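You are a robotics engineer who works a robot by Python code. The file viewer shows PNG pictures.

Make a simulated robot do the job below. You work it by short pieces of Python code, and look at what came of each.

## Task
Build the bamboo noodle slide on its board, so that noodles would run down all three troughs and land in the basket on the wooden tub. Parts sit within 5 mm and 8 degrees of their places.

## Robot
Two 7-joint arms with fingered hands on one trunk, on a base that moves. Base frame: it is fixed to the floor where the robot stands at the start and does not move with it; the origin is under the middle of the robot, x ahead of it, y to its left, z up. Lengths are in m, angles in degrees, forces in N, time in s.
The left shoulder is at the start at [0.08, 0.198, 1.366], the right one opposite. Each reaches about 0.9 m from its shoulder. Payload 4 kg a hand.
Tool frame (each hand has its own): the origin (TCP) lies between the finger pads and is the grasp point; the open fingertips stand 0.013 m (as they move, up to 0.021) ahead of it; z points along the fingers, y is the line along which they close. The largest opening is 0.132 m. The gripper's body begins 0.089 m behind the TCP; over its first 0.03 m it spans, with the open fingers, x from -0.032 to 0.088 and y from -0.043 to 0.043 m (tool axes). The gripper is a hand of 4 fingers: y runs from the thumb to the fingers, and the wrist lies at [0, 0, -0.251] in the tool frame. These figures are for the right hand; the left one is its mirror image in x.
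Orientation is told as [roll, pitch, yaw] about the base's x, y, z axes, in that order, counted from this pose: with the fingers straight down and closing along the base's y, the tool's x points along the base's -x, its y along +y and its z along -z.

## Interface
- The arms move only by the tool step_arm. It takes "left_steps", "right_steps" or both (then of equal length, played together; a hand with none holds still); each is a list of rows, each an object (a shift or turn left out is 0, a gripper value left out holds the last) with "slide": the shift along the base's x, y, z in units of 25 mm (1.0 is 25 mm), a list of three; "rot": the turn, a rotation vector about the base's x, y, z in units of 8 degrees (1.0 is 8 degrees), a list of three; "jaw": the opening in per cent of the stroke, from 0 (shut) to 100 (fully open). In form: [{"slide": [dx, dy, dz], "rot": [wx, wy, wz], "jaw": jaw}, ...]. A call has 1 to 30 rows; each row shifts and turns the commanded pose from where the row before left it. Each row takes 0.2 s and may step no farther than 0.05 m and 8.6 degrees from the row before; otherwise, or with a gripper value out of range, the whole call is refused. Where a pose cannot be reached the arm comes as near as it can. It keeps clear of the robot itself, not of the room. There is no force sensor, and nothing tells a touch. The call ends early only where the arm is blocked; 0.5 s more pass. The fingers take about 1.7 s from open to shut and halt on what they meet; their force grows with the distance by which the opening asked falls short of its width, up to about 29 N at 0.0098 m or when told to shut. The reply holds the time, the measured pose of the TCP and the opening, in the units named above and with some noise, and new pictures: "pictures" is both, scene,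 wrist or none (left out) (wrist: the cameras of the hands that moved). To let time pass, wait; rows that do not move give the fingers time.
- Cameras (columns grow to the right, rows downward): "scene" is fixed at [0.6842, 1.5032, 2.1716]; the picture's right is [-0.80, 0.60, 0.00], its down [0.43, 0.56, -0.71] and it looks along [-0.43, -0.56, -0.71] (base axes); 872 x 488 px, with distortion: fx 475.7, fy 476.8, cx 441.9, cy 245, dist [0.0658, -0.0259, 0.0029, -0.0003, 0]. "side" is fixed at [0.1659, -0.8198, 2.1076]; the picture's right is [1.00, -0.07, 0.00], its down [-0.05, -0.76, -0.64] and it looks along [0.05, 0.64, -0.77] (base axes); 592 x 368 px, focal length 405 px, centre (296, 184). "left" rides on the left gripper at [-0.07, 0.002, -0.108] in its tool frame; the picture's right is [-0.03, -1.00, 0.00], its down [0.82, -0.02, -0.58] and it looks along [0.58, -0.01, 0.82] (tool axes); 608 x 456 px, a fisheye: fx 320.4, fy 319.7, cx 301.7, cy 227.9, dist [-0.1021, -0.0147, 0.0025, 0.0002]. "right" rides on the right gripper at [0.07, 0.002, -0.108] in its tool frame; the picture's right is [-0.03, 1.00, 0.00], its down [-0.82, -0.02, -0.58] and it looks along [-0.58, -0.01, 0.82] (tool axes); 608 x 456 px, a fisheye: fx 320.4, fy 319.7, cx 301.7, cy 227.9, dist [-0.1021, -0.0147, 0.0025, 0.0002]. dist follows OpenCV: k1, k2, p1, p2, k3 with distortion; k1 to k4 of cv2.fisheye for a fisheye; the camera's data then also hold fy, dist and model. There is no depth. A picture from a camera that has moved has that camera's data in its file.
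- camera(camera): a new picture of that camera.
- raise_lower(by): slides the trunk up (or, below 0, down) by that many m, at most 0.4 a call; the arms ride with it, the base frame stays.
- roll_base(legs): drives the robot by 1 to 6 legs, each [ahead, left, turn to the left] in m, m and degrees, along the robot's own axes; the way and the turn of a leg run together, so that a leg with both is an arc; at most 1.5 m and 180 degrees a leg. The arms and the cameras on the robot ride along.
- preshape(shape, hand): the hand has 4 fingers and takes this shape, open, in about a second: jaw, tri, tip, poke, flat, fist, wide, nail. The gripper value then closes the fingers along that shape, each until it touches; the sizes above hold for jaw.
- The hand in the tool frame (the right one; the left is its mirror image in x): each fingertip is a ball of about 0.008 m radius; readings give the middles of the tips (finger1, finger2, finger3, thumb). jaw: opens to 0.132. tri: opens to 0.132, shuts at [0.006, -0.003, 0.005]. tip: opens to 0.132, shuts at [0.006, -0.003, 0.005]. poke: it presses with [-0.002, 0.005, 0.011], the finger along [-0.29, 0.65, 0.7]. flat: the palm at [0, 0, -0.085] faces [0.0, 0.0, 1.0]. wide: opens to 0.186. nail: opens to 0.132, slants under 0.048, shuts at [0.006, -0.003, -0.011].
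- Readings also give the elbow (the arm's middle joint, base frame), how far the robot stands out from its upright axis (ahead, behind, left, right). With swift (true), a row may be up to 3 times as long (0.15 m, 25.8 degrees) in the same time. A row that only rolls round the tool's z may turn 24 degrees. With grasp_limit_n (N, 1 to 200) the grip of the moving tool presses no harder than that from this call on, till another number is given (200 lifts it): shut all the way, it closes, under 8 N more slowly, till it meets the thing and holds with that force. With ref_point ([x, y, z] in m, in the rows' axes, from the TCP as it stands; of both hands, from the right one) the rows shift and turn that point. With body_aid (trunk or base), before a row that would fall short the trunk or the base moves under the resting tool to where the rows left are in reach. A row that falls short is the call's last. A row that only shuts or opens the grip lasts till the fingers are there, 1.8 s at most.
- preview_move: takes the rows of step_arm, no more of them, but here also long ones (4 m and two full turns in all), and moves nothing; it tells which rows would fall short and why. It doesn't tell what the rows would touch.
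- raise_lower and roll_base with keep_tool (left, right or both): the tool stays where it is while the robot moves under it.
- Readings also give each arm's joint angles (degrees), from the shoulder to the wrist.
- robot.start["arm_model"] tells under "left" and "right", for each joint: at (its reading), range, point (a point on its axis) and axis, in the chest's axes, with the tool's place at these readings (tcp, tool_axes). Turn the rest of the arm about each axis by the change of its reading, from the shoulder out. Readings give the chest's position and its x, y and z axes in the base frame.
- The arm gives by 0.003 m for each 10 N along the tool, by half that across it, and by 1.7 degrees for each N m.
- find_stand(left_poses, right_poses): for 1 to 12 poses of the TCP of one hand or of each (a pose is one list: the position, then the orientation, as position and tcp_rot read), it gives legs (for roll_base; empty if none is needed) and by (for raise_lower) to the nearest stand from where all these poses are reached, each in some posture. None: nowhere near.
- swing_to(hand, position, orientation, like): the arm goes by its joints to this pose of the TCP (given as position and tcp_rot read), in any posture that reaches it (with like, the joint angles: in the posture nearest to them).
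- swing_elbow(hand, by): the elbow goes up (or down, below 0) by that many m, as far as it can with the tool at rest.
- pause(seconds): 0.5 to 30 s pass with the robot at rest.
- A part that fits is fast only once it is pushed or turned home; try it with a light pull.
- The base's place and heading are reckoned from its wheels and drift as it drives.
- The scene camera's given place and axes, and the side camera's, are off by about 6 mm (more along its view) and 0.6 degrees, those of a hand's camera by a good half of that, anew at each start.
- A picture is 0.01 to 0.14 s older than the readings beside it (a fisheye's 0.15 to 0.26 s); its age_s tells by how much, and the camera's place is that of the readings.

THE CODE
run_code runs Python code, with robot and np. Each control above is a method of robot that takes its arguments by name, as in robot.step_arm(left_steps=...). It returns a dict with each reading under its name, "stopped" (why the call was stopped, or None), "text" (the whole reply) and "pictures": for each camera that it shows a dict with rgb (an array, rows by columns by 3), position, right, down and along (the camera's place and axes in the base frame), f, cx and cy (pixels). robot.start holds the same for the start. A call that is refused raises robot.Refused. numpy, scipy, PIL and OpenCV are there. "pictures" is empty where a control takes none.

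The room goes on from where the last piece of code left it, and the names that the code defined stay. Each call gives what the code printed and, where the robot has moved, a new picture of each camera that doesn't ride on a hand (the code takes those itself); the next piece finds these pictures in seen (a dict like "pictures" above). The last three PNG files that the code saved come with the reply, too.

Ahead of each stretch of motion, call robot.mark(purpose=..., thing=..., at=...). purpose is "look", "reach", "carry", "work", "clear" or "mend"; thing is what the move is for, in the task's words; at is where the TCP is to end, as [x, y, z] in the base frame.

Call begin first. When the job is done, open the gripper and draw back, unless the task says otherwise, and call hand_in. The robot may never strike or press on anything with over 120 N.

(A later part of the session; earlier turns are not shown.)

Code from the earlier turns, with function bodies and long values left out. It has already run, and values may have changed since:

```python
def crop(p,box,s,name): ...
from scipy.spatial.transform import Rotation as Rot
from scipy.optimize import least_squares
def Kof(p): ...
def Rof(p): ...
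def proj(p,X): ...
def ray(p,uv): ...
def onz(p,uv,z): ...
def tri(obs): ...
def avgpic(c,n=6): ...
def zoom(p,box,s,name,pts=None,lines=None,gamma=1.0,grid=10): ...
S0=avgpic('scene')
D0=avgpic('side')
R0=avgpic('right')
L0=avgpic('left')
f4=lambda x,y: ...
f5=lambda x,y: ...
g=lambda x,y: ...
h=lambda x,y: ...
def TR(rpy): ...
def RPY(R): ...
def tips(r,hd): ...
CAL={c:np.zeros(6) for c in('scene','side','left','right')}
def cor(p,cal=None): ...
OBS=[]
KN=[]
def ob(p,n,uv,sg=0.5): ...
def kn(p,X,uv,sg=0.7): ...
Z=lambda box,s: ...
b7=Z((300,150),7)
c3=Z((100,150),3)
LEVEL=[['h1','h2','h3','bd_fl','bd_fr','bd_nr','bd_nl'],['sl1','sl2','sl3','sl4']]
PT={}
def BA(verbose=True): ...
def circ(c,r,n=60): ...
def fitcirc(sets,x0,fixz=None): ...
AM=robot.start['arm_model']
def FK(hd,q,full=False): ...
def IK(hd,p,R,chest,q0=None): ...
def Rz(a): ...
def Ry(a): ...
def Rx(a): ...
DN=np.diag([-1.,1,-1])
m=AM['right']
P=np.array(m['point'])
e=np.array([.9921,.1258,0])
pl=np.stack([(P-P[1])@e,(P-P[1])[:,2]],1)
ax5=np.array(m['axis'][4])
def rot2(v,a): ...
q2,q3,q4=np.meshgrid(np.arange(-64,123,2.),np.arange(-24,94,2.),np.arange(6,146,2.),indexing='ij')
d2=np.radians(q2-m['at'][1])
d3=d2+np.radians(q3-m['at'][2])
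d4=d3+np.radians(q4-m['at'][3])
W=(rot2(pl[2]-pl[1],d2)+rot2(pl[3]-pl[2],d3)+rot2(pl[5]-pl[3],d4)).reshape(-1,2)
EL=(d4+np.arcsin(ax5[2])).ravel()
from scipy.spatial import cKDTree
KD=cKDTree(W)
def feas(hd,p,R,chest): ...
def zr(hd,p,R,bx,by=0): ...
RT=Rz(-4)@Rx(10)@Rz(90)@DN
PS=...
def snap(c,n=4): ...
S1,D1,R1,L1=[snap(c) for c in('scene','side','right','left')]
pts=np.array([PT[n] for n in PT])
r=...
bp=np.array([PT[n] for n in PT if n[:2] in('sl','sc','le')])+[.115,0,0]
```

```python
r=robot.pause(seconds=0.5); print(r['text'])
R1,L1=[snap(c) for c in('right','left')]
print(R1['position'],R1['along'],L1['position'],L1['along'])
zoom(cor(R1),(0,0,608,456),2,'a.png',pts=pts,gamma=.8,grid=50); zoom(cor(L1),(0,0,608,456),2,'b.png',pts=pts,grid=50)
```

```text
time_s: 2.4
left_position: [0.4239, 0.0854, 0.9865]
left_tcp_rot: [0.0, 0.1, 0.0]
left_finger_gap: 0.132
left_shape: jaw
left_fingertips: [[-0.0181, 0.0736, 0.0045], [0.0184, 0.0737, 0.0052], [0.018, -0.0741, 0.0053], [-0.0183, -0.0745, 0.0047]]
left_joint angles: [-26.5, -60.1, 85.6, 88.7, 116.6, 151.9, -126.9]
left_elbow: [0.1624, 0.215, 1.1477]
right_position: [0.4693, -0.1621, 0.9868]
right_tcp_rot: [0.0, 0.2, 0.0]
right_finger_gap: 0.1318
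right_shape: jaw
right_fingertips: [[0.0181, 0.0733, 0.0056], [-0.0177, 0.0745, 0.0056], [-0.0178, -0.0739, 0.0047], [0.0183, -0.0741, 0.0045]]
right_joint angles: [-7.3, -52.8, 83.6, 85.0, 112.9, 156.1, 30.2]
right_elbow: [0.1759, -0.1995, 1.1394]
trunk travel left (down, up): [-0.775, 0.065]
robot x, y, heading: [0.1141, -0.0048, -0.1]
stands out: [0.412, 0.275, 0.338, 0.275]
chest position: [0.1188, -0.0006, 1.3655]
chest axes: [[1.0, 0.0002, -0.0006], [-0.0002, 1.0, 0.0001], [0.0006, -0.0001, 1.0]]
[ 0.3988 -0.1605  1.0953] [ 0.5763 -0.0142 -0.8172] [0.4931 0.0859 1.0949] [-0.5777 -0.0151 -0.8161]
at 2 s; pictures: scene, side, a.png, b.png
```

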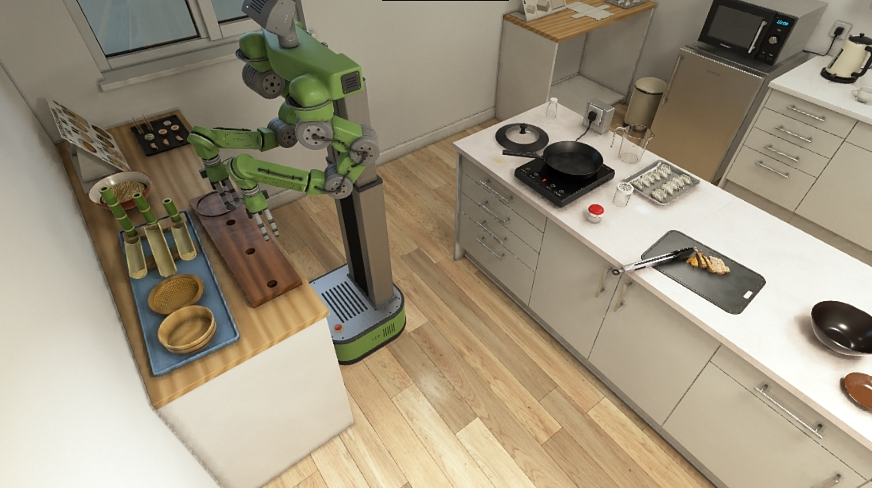

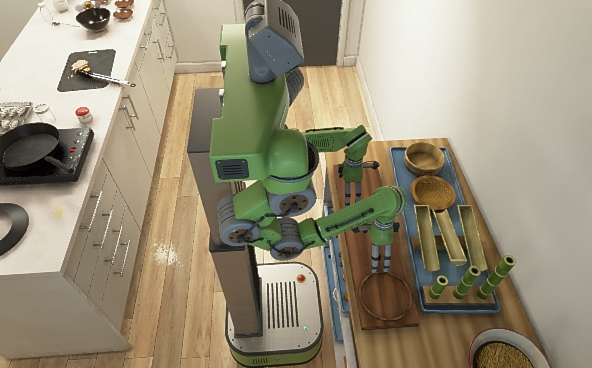

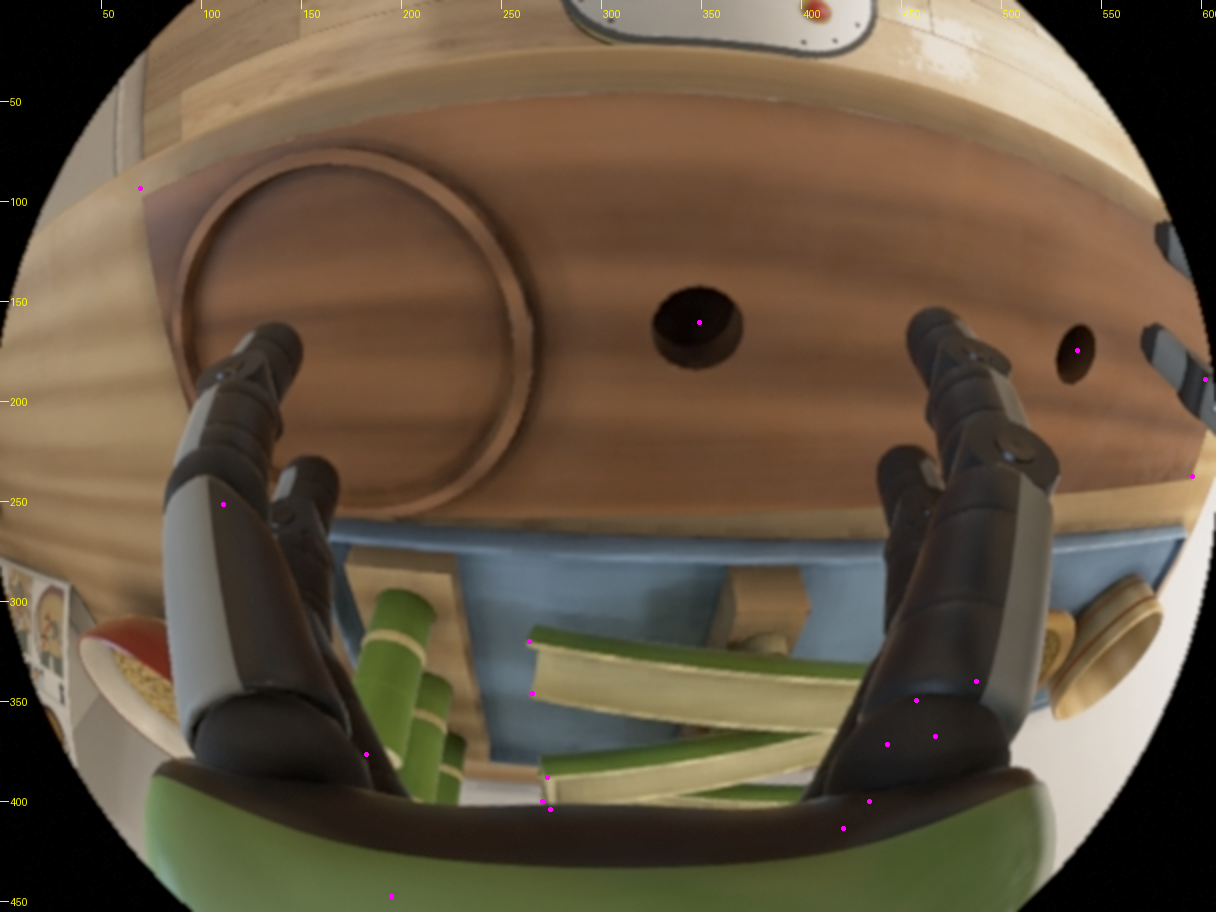

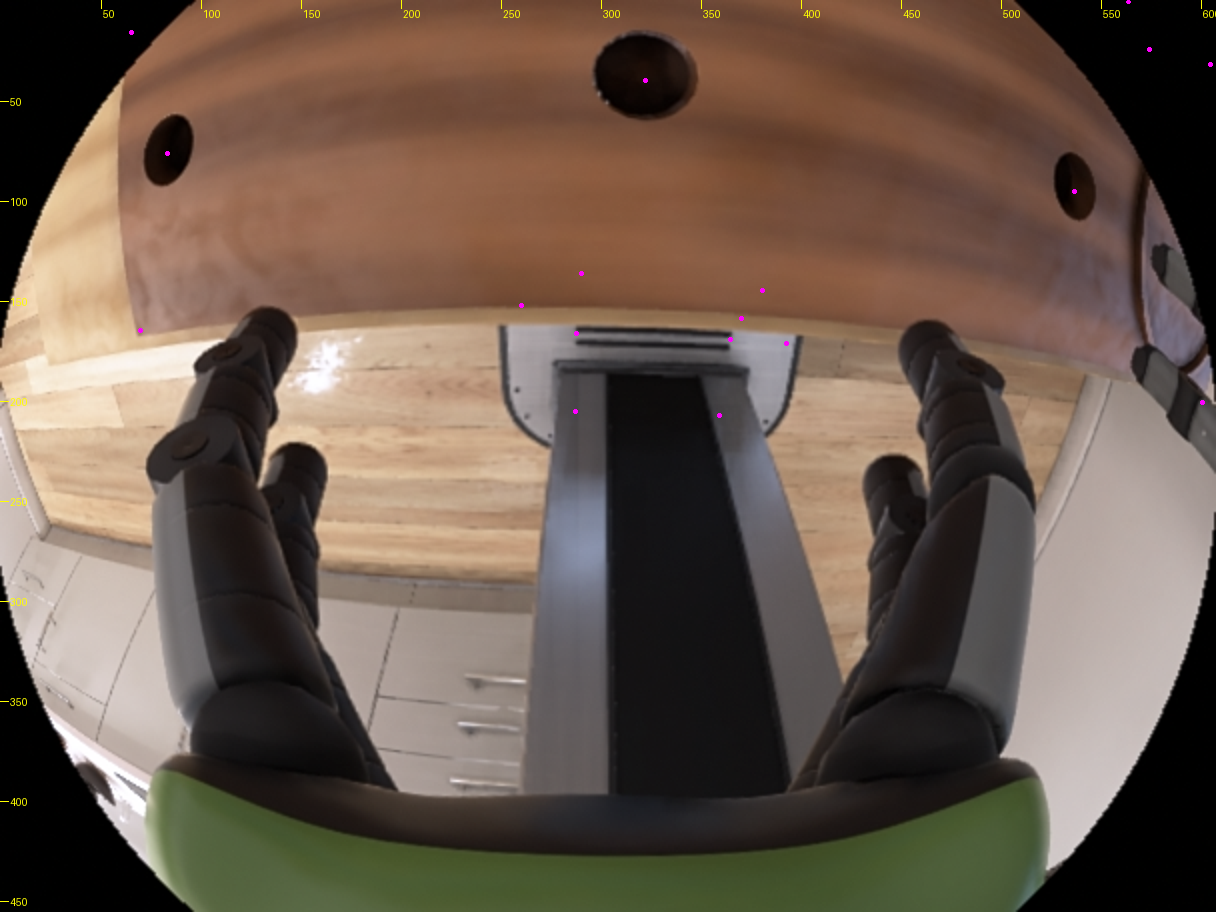

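```python
from scipy.ndimage import map_coordinates, gaussian_filter
from scipy.sparse import lil_matrix
def samp(img,uv): return map_coordinates(img,[uv[:,1],uv[:,0]],order=1,mode='nearest')
def edgecirc(p,c,r,sign=1,w=.004,angs=None,feat=None,fixr=False,it=3):
    a=p['rgb'].astype(float); img=gaussian_filter(a.sum(2)**.6 if feat is None else feat(a),.6); c=np.array(c,float)
    angs=np.radians(np.arange(0,360,6) if angs is None else angs)
    for k in range(it):
        E=[]
        for t in angs:
            rr=np.linspace(r-w,r+w,61); X=c+np.outer(rr,[np.cos(t),np.sin(t),0]); uv=proj(p,X)
            if (uv<1).any() or (uv[:,0]>606).any() or (uv[:,1]>454).any(): continue
            v=samp(img,uv); d=gaussian_filter(np.gradient(v)*sign,2); i=np.argmax(d)
            if 1<i<59: E.append(X[i])
        E=np.array(E); r0=r
        o=least_squares(lambda x:np.r_[np.hypot(E[:,0]-x[0],E[:,1]-x[1])-x[2],(x[2]-r0)*(100 if fixr else 0)],[c[0],c[1],r],loss='cauchy',f_scale=.0004)
        c[:2]=o.x[:2]; r=o.x[2]; w=max(w*.7,.002)
    return c,r,float(np.median(np.abs(o.fun))*1000),proj(p,E)
R0['old']=L0['old']=True
OFF=np.zeros(3); DP={}
def cor(p,cal=None,off=None,dp=None):
    d=(cal or CAL)[p['cam']]; q=dict(p); R=Rof(p); pos=p['position']
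    u,_,vt=np.linalg.svd(R); R=u@vt
    if p.get('old'):
        o=OFF if off is None else off; Q=Rz(np.degrees(o[2])); pos=Q@pos+[o[0],o[1],0]; R=R@Q.T
    e=(DP if dp is None else dp).get(id(p))
    if e is not None: d=d+e
    q['position']=pos+R.T@d[:3]
    q['right'],q['down'],q['along']=Rot.from_rotvec(d[3:]).as_matrix()@R; return q
def BA(show=()):
    global OFF
    cams=list(CAL); names=sorted({o[1] for o in OBS}); names=[n for n in names if sum(o[1]==n for o in OBS)>=2]
    pics=list({id(o[0]):o[0] for o in OBS if o[0]['cam'] in('left','right')})
    x0=np.concatenate([CAL[c] for c in cams]+[OFF]+[DP.get(i,np.zeros(6)) for i in pics]+[PT[n] if n in PT else tri([(cor(o[0]),o[2]) for o in OBS if o[1]==n])[0] for n in names])
    k0=27+6*len(pics); G={}
    for p,n,uv,sg in OBS:
        if n in names: G.setdefault(id(p),[p,[],[],[]]); G[id(p)][1].append(names.index(n)); G[id(p)][2].append(uv); G[id(p)][3].append(sg)
    def res(x,lab=False):
        cal={c:x[6*i:6*i+6] for i,c in enumerate(cams)}; off=x[24:27]; dp=dict(zip(pics,x[27:k0].reshape(-1,6))); P=x[k0:].reshape(-1,3); r=[];L=[];cc={}
        def C(p):
            if id(p) not in cc: cc[id(p)]=cor(p,cal,off,dp)
            return cc[id(p)]
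        for p,ix,uv,sg in G.values():
            e=proj(C(p),P[ix])-uv; r.append((e/np.array(sg)[:,None]).ravel())
            if lab: L+=[(p['cam'],names[i],ee) for i,ee in zip(ix,e)]
        for p,X,uv,sg in KN:
            if p['cam'] in('left','right'): e=proj(cor(p,cal,np.zeros(3),{}),X)[0]-uv
            else: e=proj(C(p),Rz(np.degrees(off[2]))@X+[off[0],off[1],0])[0]-uv
            r.append(e/sg)
        for c in cams:
            k=1 if c in('scene','side') else .55
            r+=[cal[c][:3]/(k*np.array([.005,.005,.008])),cal[c][3:]/(k*np.radians(.5))]
        r.append(off/[.003,.002,.002])
        for i in pics: r.append(dp[i]/np.array([.0005]*3+[.001]*3))
        for Gp in LEVEL:
            z=np.array([P[names.index(n)][2] for n in Gp if n in names]); r.append((z-z.mean())/.0003)
        return L if lab else np.concatenate(r)
    o=least_squares(res,x0,loss='soft_l1',x_scale=.01,max_nfev=12)
    for i,c in enumerate(cams): CAL[c]=o.x[6*i:6*i+6]
    OFF=o.x[24:27]; DP.update(zip(pics,o.x[27:k0].reshape(-1,6))); PT.update(zip(names,o.x[k0:].reshape(-1,3)))
    for c in cams: print(c,CAL[c][:3]*1000,np.degrees(CAL[c][3:]))
    print('off',OFF)
    for n in show: print(n,PT.get(n))
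    print([(c,n,e.round(1)) for c,n,e in res(o.x,True) if np.linalg.norm(e)>1.5])
OBS[:]=[o for o in OBS if not(o[0] is R0 and o[1] in('h1','h3')) and not(o[0] is L0 and o[1]=='bd_nl')]
for p,hs in((R0,['h1','h3']),(R1,['h1','h2']),(L1,['h1','h2','h3'])):
    for n in hs:
        c,rr,e,E=edgecirc(cor(p),PT[n],.017); print(p['cam'],n,c,round(rr,4),round(e,2)); ob(p,n,proj(cor(p),c)[0],.35)
H=Z((0,0),2)
ob(R1,'bd_nr',H(142,199),1);ob(R1,'bd_fl',H(1192,478),1.5);ob(L1,'bd_nl',H(138,335),1);ob(R1,'A_on',H(527,644),1.2);ob(R1,'A_of',H(534,696),1.2)
import time;t=time.time();BA(['h1','h2','h3','pS','pM','pL']);print(time.time()-t)
zoom(cor(R1),(70,60,390,280),4,'a.png',gamma=.7,grid=20); zoom(cor(R1),(160,250,450,410),4,'b.png',gamma=.7,grid=20)
```

```text
right h1 [ 0.4921 -0.1289  0.8818] 0.0168 0.2
right h3 [0.493  0.2715 0.8818] 0.0153 0.65
right h1 [ 0.4943 -0.1298  0.8818] 0.0169 0.12
right h2 [0.4945 0.0698 0.8818] 0.0166 0.26
left h1 [ 0.4946 -0.1305  0.8818] 0.0173 0.16
left h2 [0.4941 0.0696 0.8818] 0.017 0.21
left h3 [0.4943 0.2695 0.8818] 0.0171 0.14
scene [-0.3522  0.0148  0.3842] [ 0.0822 -0.2598 -0.0995]
side [-0.4626  0.1526  4.2935] [-0.1882 -0.1629 -0.0401]
left [ 1.7502  2.4572 -1.7841] [ 0.1297 -0.0699 -0.1216]
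right [-0.5176  1.402  -1.4426] [-0.0766  0.2212  0.1629]
off [ 0.0014 -0.0006 -0.0002]
h1 [ 0.4931 -0.1297  0.8819]
h2 [0.493  0.0697 0.882 ]
h3 [0.4937 0.2692 0.8819]
pS [ 0.6529 -0.2783  0.9751]
pM [ 0.7303 -0.2844  1.0362]
pL [ 0.8075 -0.2908  1.0986]
[('side', 'bd_nr', array([ 1.6, -0.4]))]
4.148541688919067
at 2 s; pictures: a.png, b.png
```

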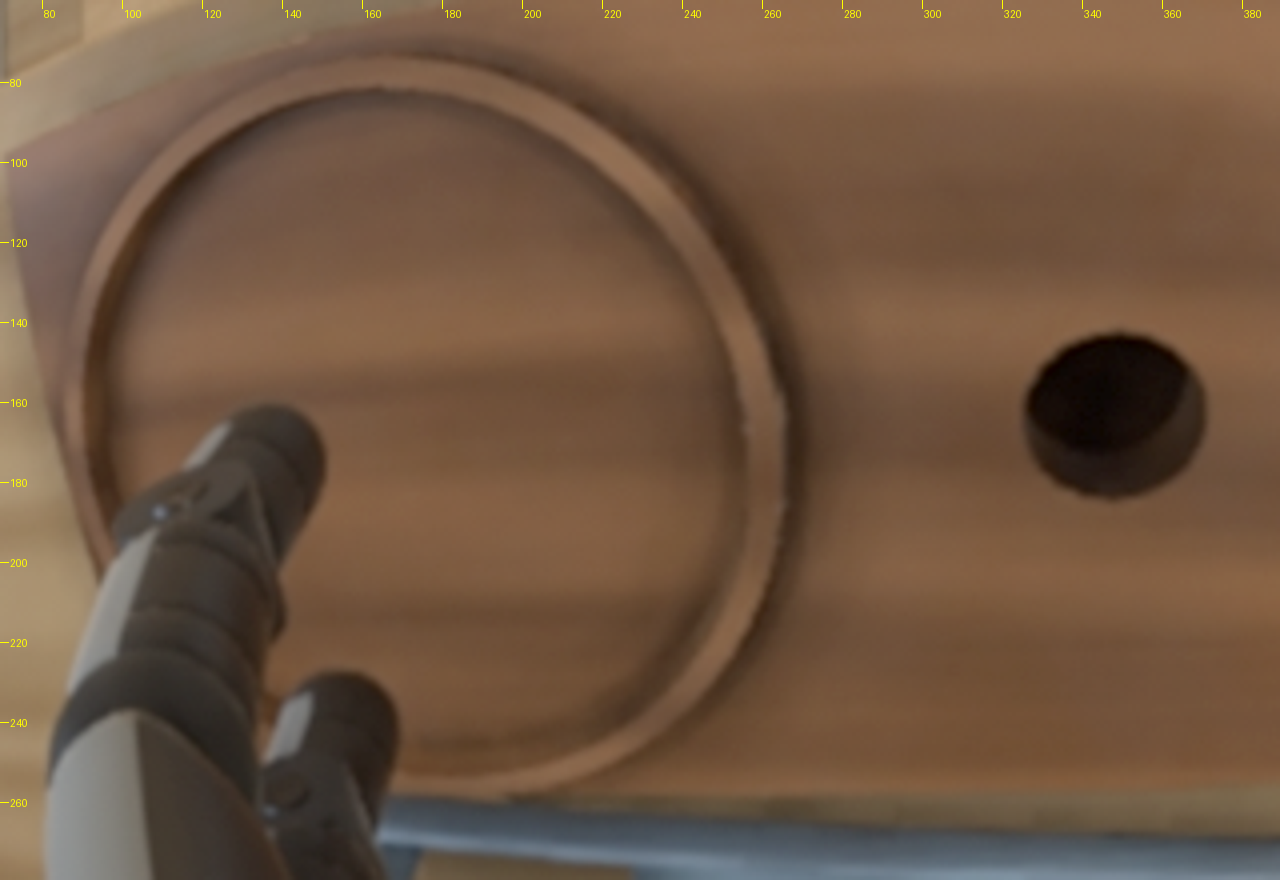

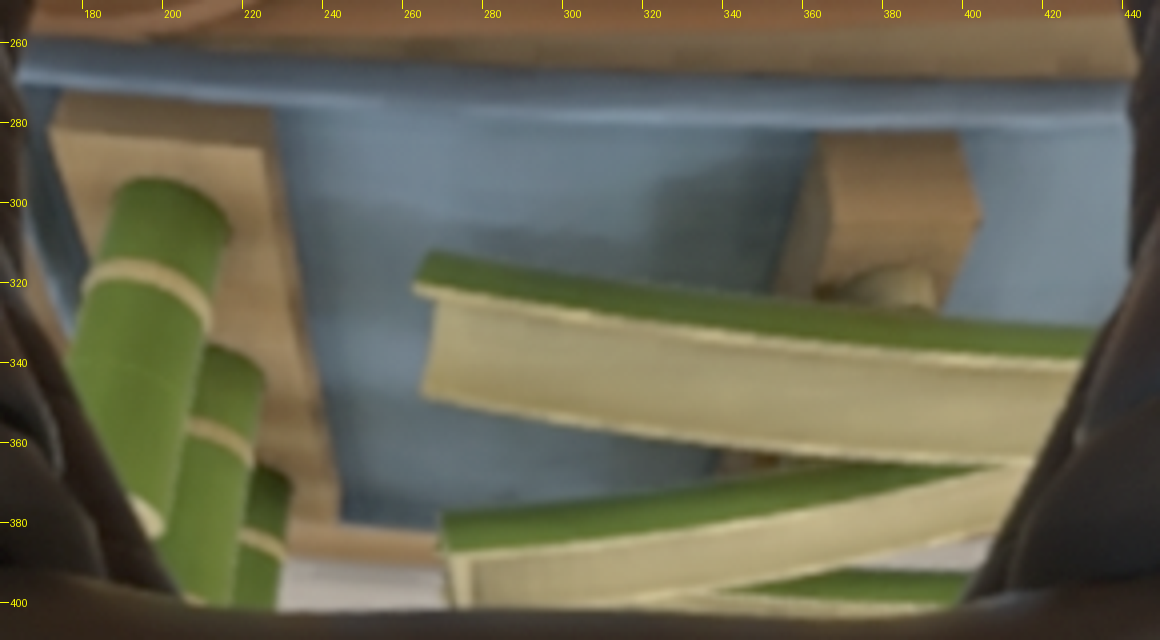

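```python
a4=Z((70,60),4);b4=Z((160,250),4);c4=Z((150,290),4)
Rc1=cor(R1);Rc0=cor(R0);Dc=cor(D0);Sc=cor(S0)
for z in(.886,.888,.890):
    print(z,'inner',fitcirc([(Rc1,[a4(*q) for q in[(85,400),(100,300),(165,180),(270,108),(380,87),(500,112),(620,190),(710,310),(748,430),(735,570),(680,675),(590,750),(480,778)]])],[.49,-.275,z,.078],fixz=z),
    'outer',fitcirc([(Rc1,[a4(*q) for q in[(66,400),(85,280),(150,160),(260,85),(390,56),(520,82),(650,168),(745,295),(786,430),(770,580),(710,690),(610,768),(500,796)]])],[.49,-.275,z,.083],fixz=z))
print(fitcirc([(Dc,[b7(*q) for q in[(418,990),(450,910),(560,859),(680,893),(760,965),(780,1040),(740,1145),(630,1188),(500,1140),(440,1070)]]),(Rc1,[a4(*q) for q in[(75,400),(157,170),(385,71),(635,179),(767,430),(695,682),(490,787)]]),(Rc0,[c3(*q) for q in[(130,215),(230,186),(350,208),(450,280),(520,380),(505,480),(440,532),(350,545)]])],[.49,-.275,.886,.075]))
for z in(.86,.862,.864): P=onz(Rc1,[a4(1095,455),a4(1160,428),a4(1185,385)],z); print('hole floor',z,np.hypot(*(P[:,:2]-PT['h1'][:2]).T))
print('rack c1',tri([(Rc1,b4(50,128)),(Rc0,c4(198,212)),(Dc,h(233,1020))]));print('rack c2',tri([(Rc1,b4(263,151)),(Rc0,c4(382,229)),(Dc,h(203,864))]))
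print('rack foot',tri([(Rc1,b4(274,110)),(Rc0,c4(381,208))]))
print('blk',tri([(Rc1,b4(830,222)),(Rc0,c4(826,287))]),tri([(Rc1,b4(981,218)),(Rc0,c4(943,283))]))
print('collar',tri([(Rc1,b4(893,265)),(Rc0,c4(872,315))]))
print('post foot',tri([(Rc1,b4(165,178)),(Rc0,c4(295,248))]),'ring',tri([(Rc1,b4(150,272)),(Rc0,c4(287,328))]))
# motion helpers
from scipy.spatial.transform import Slerp
CMD={hd:[np.array(r[hd+'_position']),TR([0,0,0])] for hd in('left','right')}
def dense(start,wps,blend=.05,v=.04,w=7.5):
    P=[start[0]]+[np.array(a[0],float) for a in wps]; Rs=[start[1]]
    for a in wps: Rs.append(a[1] if len(a)>1 and a[1] is not None else Rs[-1])
    sl=Slerp(np.arange(len(P)),Rot.from_matrix(np.array(Rs))); n=len(P)-1
    L=[np.linalg.norm(P[i+1]-P[i]) for i in range(n)]
    u=np.linspace(0,n,n*200+1); X=np.stack([np.interp(u,np.arange(n+1),np.array(P)[:,k]) for k in range(3)],1)
    for i in range(1,n):
        b=wps[i-1][2] if len(wps[i-1])>2 else blend
        if b<=0 or min(L[i-1],L[i])<1e-6: continue
        f0=min(.5,b/L[i-1]);f1=min(.5,b/L[i]); mk=(u>=i-f0)&(u<=i+f1); t=((u[mk]-(i-f0))/(f0+f1))[:,None]
        X[mk]=(1-t)**2*(P[i]+(P[i-1]-P[i])*f0)+2*t*(1-t)*P[i]+t**2*(P[i]+(P[i+1]-P[i])*f1)
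    Q=sl(u); ds=np.maximum(np.linalg.norm(np.diff(X,axis=0),axis=1)/v,np.degrees((Q[1:]*Q[:-1].inv()).magnitude())/w)+1e-9
    return u,X,sl,np.r_[0,np.cumsum(ds)]
def prof(N,ramp):
    k=np.arange(N)+.5; sp=np.minimum(1,np.minimum(k+.3,N-k+.1)/max(ramp,1e-6)); return np.cumsum(sp)
def plan(left=None,right=None,v=.04,w=7.5,ramp=2.5,blend=.05,jaw={},nmin=1):
    D={hd:dense(CMD[hd],wp,blend,v,w) for hd,wp in(('left',left),('right',right)) if wp}
    S=max(d[3][-1] for d in D.values()); N=nmin
    while prof(N,ramp)[-1]<S: N+=1
    f=prof(N,ramp);f/=f[-1]; out={};poses={}
    for hd,(u,X,sl,s_) in D.items():
        uu=np.clip(np.interp(f*s_[-1],s_,u),0,u[-1]); Ps=np.stack([np.interp(uu,u,X[:,k]) for k in range(3)],1); Rs=sl(uu).as_matrix()
        p,R=CMD[hd]; rows=[]
        for i in range(N):
            row={'slide':[float(x) for x in (Ps[i]-p)/.025],'rot':[float(x) for x in np.degrees(Rot.from_matrix(Rs[i]@R.T).as_rotvec())/8]}
            if hd in jaw:
                j=jaw[hd]; j=j(f[i]) if callable(j) else j
                if j is not None: row['jaw']=float(j)
            rows.append(row); p,R=Ps[i],Rs[i]
        out[hd+'_steps']=rows; poses[hd]=(Ps,Rs)
    return out,poses
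def pv(**k):
    out,_=plan(**k); N=len(list(out.values())[0]); assert N<=30,N
    print('rows',N,robot.preview_move(**out)['text'])
def brief(r,hds=('left','right')):
    print('t',r['time_s'],'stopped',r['stopped'],'chest',r['chest position'])
    for hd in hds: print(hd,r[hd+'_position'],r[hd+'_tcp_rot'],'err mm',((np.array(r[hd+'_position'])-CMD[hd][0])*1000).round(1),'gap',r[hd+'_finger_gap'],'q',r[hd+'_joint angles'],'elbow',r[hd+'_elbow'])
def go(extra={},**k):
    global r
    out,poses=plan(**k); N=len(list(out.values())[0]); assert N<=30,N
    r=robot.step_arm(**out,**extra)
    for hd,(Ps,Rs) in poses.items(): CMD[hd]=[Ps[-1],Rs[-1]]
    brief(r,list(poses)); 
    if r['stopped']: print(r['text'])
    return r
RL=Rz(90)@DN
pv(left=[([.62,.26,1.01],Rz(55)@DN),([.778,.301,.97],RL)],right=[([.47,-.36,1.04],Rz(45)@DN),([.47,-.56,1.02],RL)])
pv(left=[([.62,.26,1.01],Rz(55)@DN),([.778,.301,.97],RL),([.778,.301,.888],RL)])
```

```text
0.886 inner (array([ 0.4948, -0.2763,  0.886 ,  0.0791]), 0.4640125317671333) outer (array([ 0.4948, -0.2759,  0.886 ,  0.0855]), 0.3530452926968359)
0.888 inner (array([ 0.4939, -0.2752,  0.888 ,  0.0784]), 0.4596178481821922) outer (array([ 0.4939, -0.2749,  0.888 ,  0.0847]), 0.34970158483053154)
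0.89 inner (array([ 0.493 , -0.2741,  0.89  ,  0.0776]), 0.4552231645973017) outer (array([ 0.4929, -0.2738,  0.89  ,  0.0839]), 0.3463578769642324)
(array([ 0.493 , -0.2742,  0.8886,  0.0809]), 1.220445756079765)
hole floor 0.86 [0.0178 0.0169 0.0172]
hole floor 0.862 [0.0169 0.0161 0.0167]
hole floor 0.864 [0.016  0.0152 0.0163]
rack c1 (array([ 0.619 , -0.3053,  0.8772]), [array([-0.6, -0.5]), array([ 0.1, -0.3]), array([ 0.2, -0.2])])
rack c2 (array([ 0.6255, -0.245 ,  0.8753]), [array([ 0.5, -1.1]), array([-0.9,  0.1]), array([ 0.2, -0.3])])
rack foot (array([ 0.6137, -0.2414,  0.8741]), [array([-0.8,  0.2]), array([ 0.6, -0.1])])
blk (array([ 0.6383, -0.1024,  0.8919]), [array([0.4, 0.1]), array([-0.3, -0. ])]) (array([ 0.6362, -0.0639,  0.8958]), [array([-0., -0.]), array([0., 0.])])
collar (array([ 0.6489, -0.0859,  0.8988]), [array([-0.1, -0. ]), array([0.1, 0. ])])
post foot (array([ 0.6358, -0.2749,  0.8784]), [array([-0.2,  0.1]), array([ 0.2, -0.1])]) ring (array([ 0.639 , -0.2736,  0.909 ]), [array([-0.7,  0.3]), array([ 0.6, -0.2])])
rows 15 right hand would fall short: row 4, 5, 6, 7, 8, 9, 10, 11, 12, 13, 14, 15 (row 4: the arm would meet the robot's body; short by 0.031 m and 7.0 degrees; another posture of the arm reaches the last pose; with body_aid the robot looks for a place from which the rows are in reach)
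left fingertips at the last pose, as now bent (base frame): [[0.704, 0.319, 0.966], [0.704, 0.283, 0.966], [0.852, 0.283, 0.966], [0.852, 0.319, 0.966]]
right fingertips at the last pose, as now bent (base frame): [[0.396, -0.578, 1.015], [0.396, -0.542, 1.015], [0.544, -0.542, 1.015], [0.544, -0.578, 1.015]]
rows 17 every row is in reach
left fingertips at the last pose, as now bent (base frame): [[0.704, 0.319, 0.884], [0.704, 0.283, 0.884], [0.852, 0.283, 0.884], [0.852, 0.319, 0.884]]
at 2 s; pictures: scene, side
```

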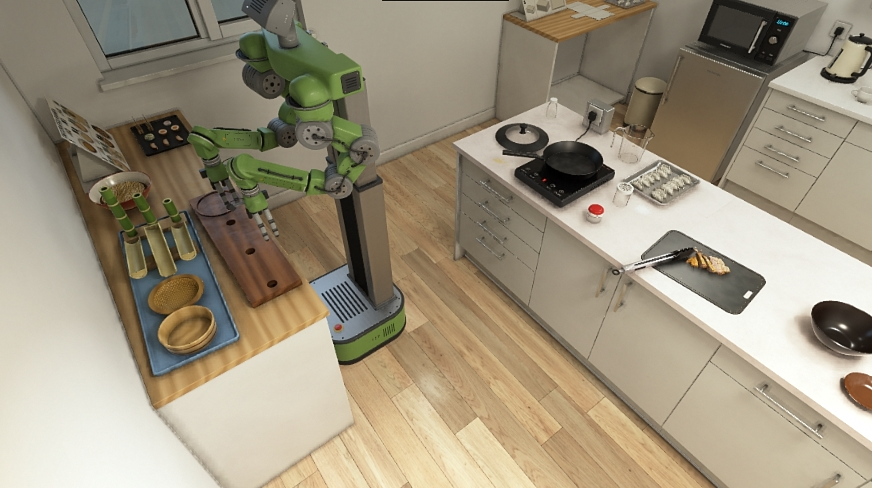

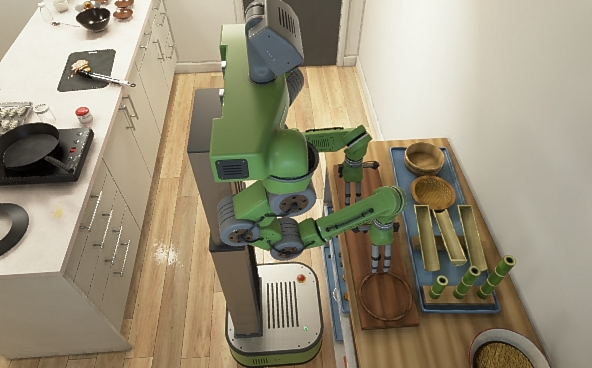

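```python
print('bowl rim',fitcirc([(Sc,[g(*q) for q in[(33,215),(100,110),(250,35),(420,13),(550,45),(598,115),(90,295)]]),(Dc,[f5(*q) for q in[(692,1140),(730,1055),(830,1014),(950,1040),(1050,1120),(1105,1205)]])],[.8,-.5,.93,.1]))
for wp in ([([.53,-.33,.99],Rz(30)@DN),([.53,-.56,.99],RL)],[([.55,-.33,1.0],Rz(30)@DN),([.56,-.58,1.0],RL)],[([.53,-.33,.985],Rz(30)@DN),([.50,-.60,.98],Rz(70)@Ry(-15)@DN)],[([.51,-.33,.985],Rz(30)@DN),([.50,-.55,.98],Rz(80)@Ry(-20)@DN)]):
    pv(right=wp)
```

```text
bowl rim (array([ 0.7744, -0.5295,  0.94  ,  0.1106]), 2.3223829821731594)
rows 15 right hand would fall short: row 3, 4, 5, 6, 7, 8, 9, 10, 11, 12, 13, 14, 15 (row 3: the arm would meet the robot's body; short by 0.006 m and 1.0 degrees; another posture of the arm reaches the last pose; with body_aid the robot looks for a place from which the rows are in reach)
right fingertips at the last pose, as now bent (base frame): [[0.456, -0.579, 0.985], [0.456, -0.543, 0.985], [0.604, -0.543, 0.985], [0.604, -0.579, 0.985]]
rows 15 right hand would fall short: row 4, 5, 6, 7, 8, 9, 10, 11, 12, 13, 14, 15 (row 4: the arm would meet the robot's body; short by 0.041 m and 6.0 degrees; another posture of the arm reaches the last pose; with body_aid the robot looks for a place from which the rows are in reach)
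right fingertips at the last pose, as now bent (base frame): [[0.486, -0.598, 0.995], [0.486, -0.562, 0.995], [0.634, -0.562, 0.995], [0.634, -0.598, 0.995]]
rows 14 right hand would fall short: row 3, 4, 5, 6, 7, 8, 9, 10, 11, 12, 13, 14 (row 3: the arm would meet the robot's body; short by 0.005 m and 1.0 degrees; another posture of the arm reaches the last pose; with body_aid the robot looks for a place from which the rows are in reach)
right fingertips at the last pose, as now bent (base frame): [[0.425, -0.59, 0.971], [0.437, -0.557, 0.98], [0.576, -0.608, 0.98], [0.564, -0.641, 0.971]]
rows 14 right hand would fall short: row 3, 4, 5, 6, 7, 8, 9, 10, 11, 12, 13, 14 (row 3: the arm would meet the robot's body; short by 0.011 m and 2.0 degrees; another posture of the arm reaches the last pose; with body_aid the robot looks for a place from which the rows are in reach)
right fingertips at the last pose, as now bent (base frame): [[0.424, -0.553, 0.969], [0.43, -0.519, 0.982], [0.576, -0.545, 0.982], [0.57, -0.578, 0.969]]
at 2 s; pictures: scene, side
```

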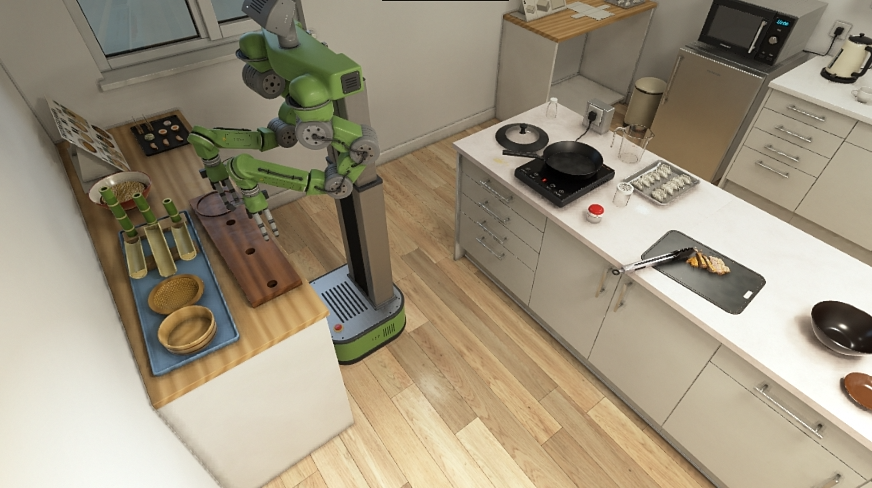

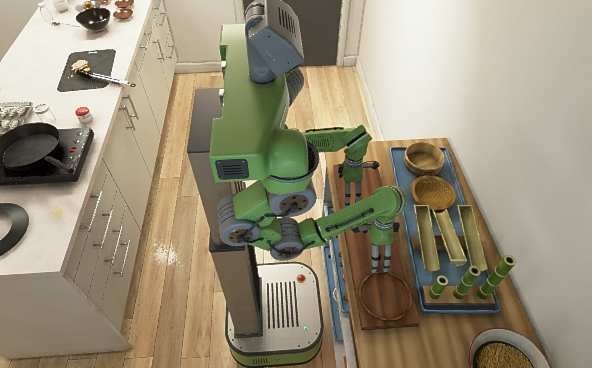

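```python
def pvs(tag='',**k):
    out,_=plan(**k); N=len(list(out.values())[0])
    t=robot.preview_move(**out)['text'].split('\n'); print(tag,'rows',N,[x[x.find('(row'):][:150] if 'short' in x else x for x in t if 'fingertips' not in x])
for i,wp in enumerate((
 [([.60,-.19,1.02],Rz(15)@DN),([.62,-.40,1.02],Rz(45)@DN),([.55,-.62,1.02],RL)],
 [([.58,-.18,1.02],Ry(-30)@DN),([.60,-.40,1.02],Ry(-35)@DN),([.55,-.58,1.02],Ry(-35)@DN)],
 [([.55,-.18,.95],DN),([.55,-.40,.93],Rz(30)@DN),([.52,-.60,.95],RL)],
 [([.47,-.18,.93],DN),([.47,-.40,.93],Rz(30)@DN),([.47,-.60,.95],RL)],
 [([.50,-.18,.95],Ry(-40)@DN),([.50,-.40,.95],Ry(-40)@DN),([.47,-.55,.95],Ry(-40)@DN)],
 [([.653,-.278,1.02],DN),([.653,-.278,.955],DN)],
 [([.66,-.17,1.06],DN),([.66,-.3,1.08],DN),([.6,-.6,1.04],DN)],
 [([.70,-.17,1.10],DN),([.807,-.29,1.14],DN),([.807,-.29,1.08],DN)],
 )): pvs(i,right=wp)
```

```text
0 rows 17 ['every row is in reach']
1 rows 16 ['every row is in reach']
2 rows 18 ['every row is in reach']
3 rows 17 ["(row 4: the arm would meet the robot's body; short by 0.015 m and 3.0 degrees; another posture of the arm reaches the last pose; with body_aid the rob"]
4 rows 17 ["(row 7: the arm would meet the robot's body; short by 0.005 m and 1.0 degrees; another posture of the arm reaches the last pose; with body_aid the rob"]
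5 rows 9 ['every row is in reach']
6 rows 18 ['every row is in reach']
7 rows 14 ['every row is in reach']
at 2 s; pictures: scene, side
```

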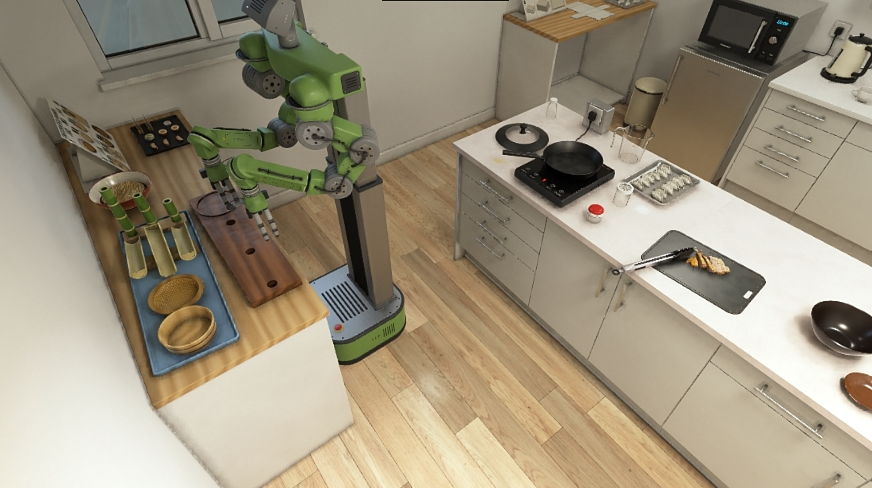

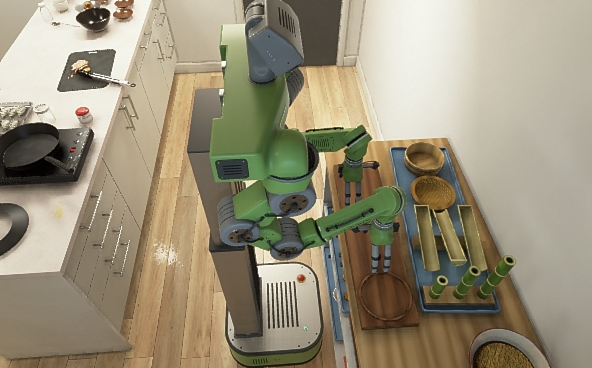

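```python
RW=[([.60,-.19,1.025],Rz(15)@DN),([.615,-.40,1.025],Rx(5)@Rz(50)@DN),([.55,-.53,1.0],Rx(22)@RL)]
LW=[([.62,.25,1.0],Rz(55)@DN),([.778,.301,.965],RL)]
out,_=plan(left=LW,right=RW,blend=.08); t=robot.preview_move(**out)['text']; print(t)
if 'short' not in t:
    robot.mark(purpose='reach',thing='wooden tub',at=[.778,.301,.89])
    r=robot.preshape(shape='wide',hand='left'); print(r['left_fingertips'],r['left_finger_gap'])
    go(left=LW,right=RW,blend=.08)
    L2,R2=snap('left'),snap('right')
    zoom(cor(L2),(0,0,608,456),2,'a.png',lines=[circ([.778,.3015,.9147],.08),circ([.7645,.126,.8955],.0855)],grid=50); zoom(cor(R2),(0,0,608,456),2,'b.png',pts=np.array([PT[n] for n in('h1','h2','h3','pS','pM','pL')]),lines=[circ([.4935,-.2745,.889],.078)],gamma=.8,grid=50)
```

```text
every row is in reach
left fingertips at the last pose, as now bent (base frame): [[0.704, 0.319, 0.96], [0.704, 0.283, 0.96], [0.852, 0.283, 0.96], [0.852, 0.319, 0.96]]
right fingertips at the last pose, as now bent (base frame): [[0.476, -0.545, 0.989], [0.476, -0.512, 1.003], [0.624, -0.512, 1.002], [0.624, -0.545, 0.989]]
[[-0.0176, 0.1019, -0.012], [0.0177, 0.1023, -0.0117], [0.0179, -0.102, -0.0121], [-0.0176, -0.101, -0.0138]] 0.1857
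t 7.9 stopped None chest [0.1215, -0.0008, 1.3481]
left [0.7789, 0.3017, 0.9654] [0.0, 0.1, 90.0] err mm [0.9 0.7 0.4] gap 0.1856 q [10.2, 40.0, 32.4, 27.2, 137.1, 123.6, -53.3] elbow [0.4714, 0.2447, 1.2016]
right [0.5504, -0.5307, 1.0] [0.1, -21.9, 90.0] err mm [ 0.4 -0.7  0. ] gap 0.1318 q [50.8, 26.8, 64.5, 5.0, 134.7, 148.1, -107.2] elbow [0.3499, -0.3846, 1.2366]
at 8 s; pictures: scene, side, a.png, b.png
```

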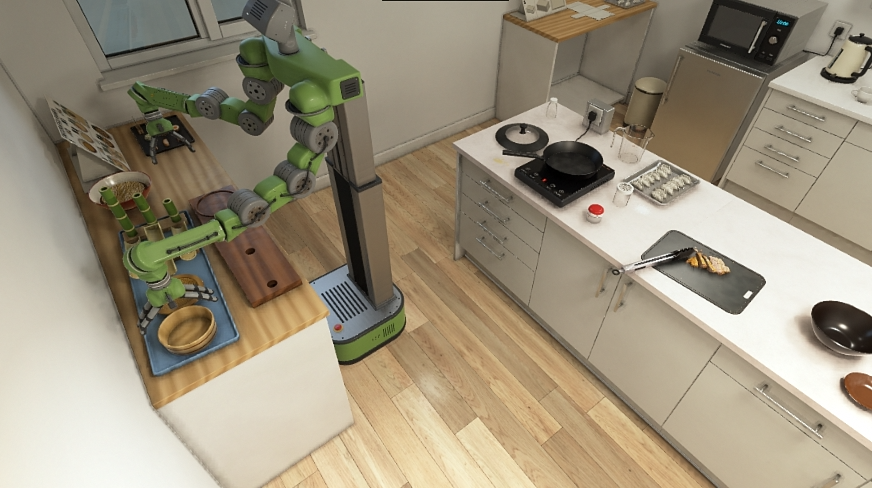

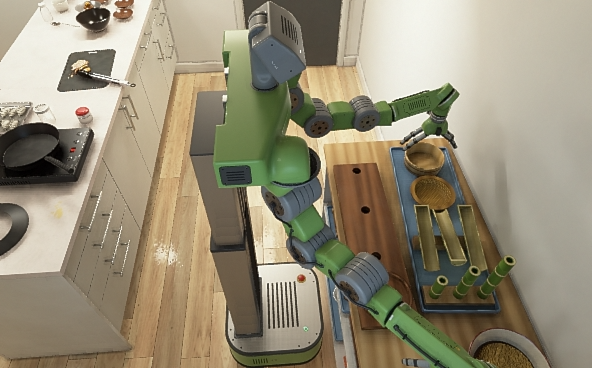

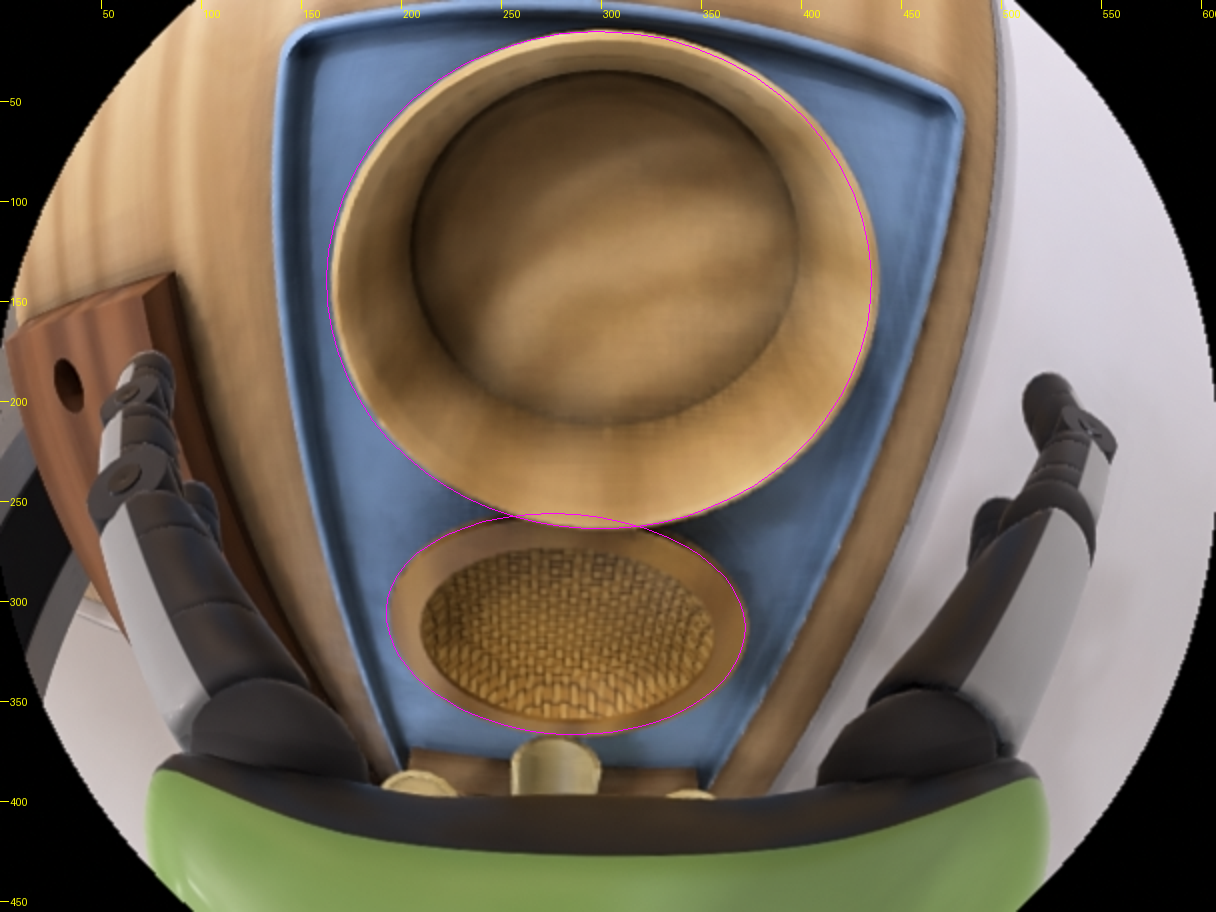

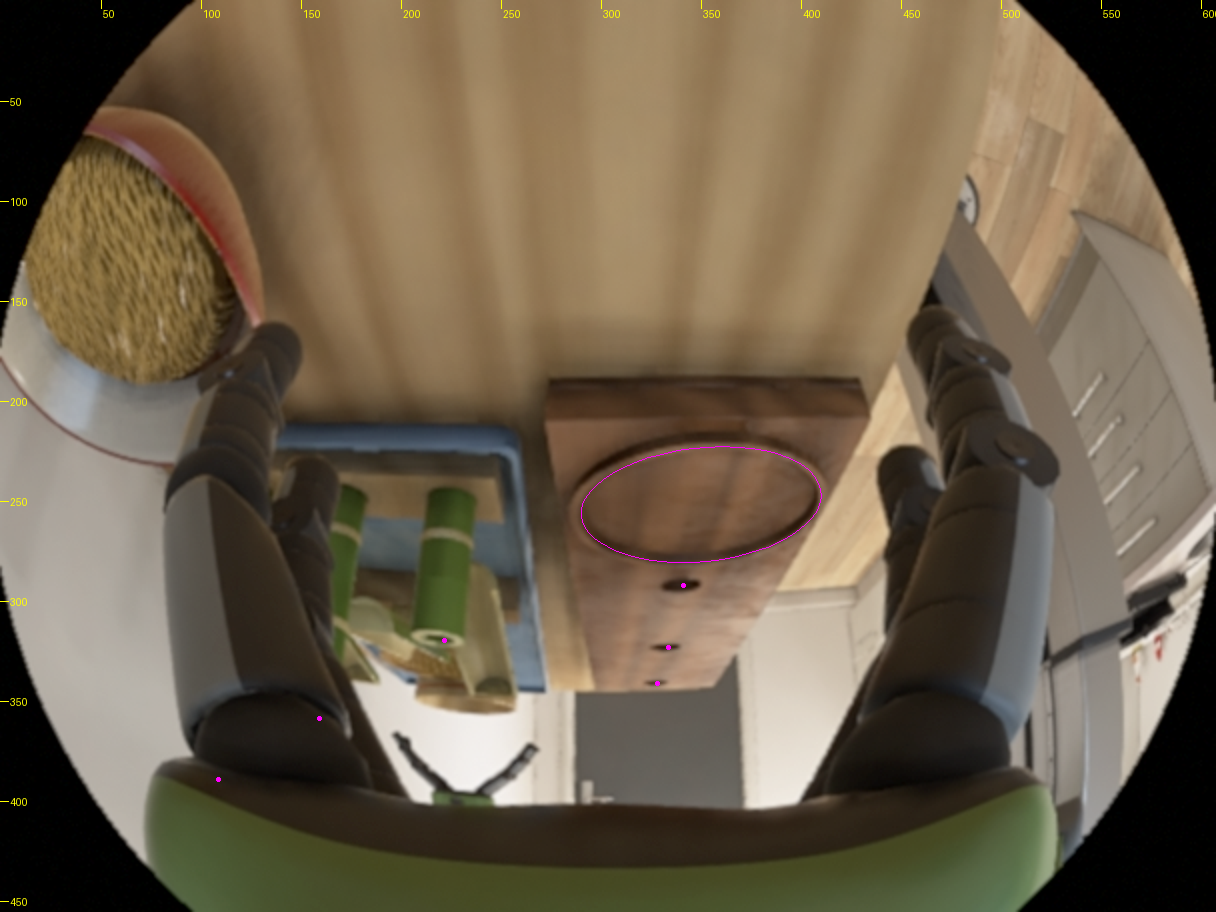

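```python
tl=tips(r,'left');print(tl)
zoom(cor(R2),(180,335,290,410),10,'a.png',pts=tl,gamma=1.0)
S2,D2=snap('scene'),snap('side')
zoom(cor(S2),(120,260,240,360),9,'b.png',pts=tl,gamma=.8); zoom(cor(D2),(390,100,470,180),12,'c.png',pts=tl,gamma=.8)
blue=lambda a:a[...,2]-a[...,0]
Lc=cor(L2)
print(edgecirc(Lc,[.779,.3015,.9147],.08,feat=blue,angs=np.r_[-60:240:6])[:3])
print(edgecirc(Lc,[.7645,.126,.8955],.0855,feat=blue,angs=np.r_[130:250:6,-70:50:6])[:3])
```

```text
[[0.677  0.3193 0.9774]
 [0.6766 0.284  0.9771]
 [0.8809 0.2838 0.9775]
 [0.8799 0.3193 0.9792]]
(array([0.7801, 0.3016, 0.9147]), np.float64(0.08044857678901347), 0.07069650868665733)
(array([0.7658, 0.1251, 0.8955]), np.float64(0.08605505601381674), 0.32195729032620524)
at 8 s; pictures: a.png, b.png, c.png
```

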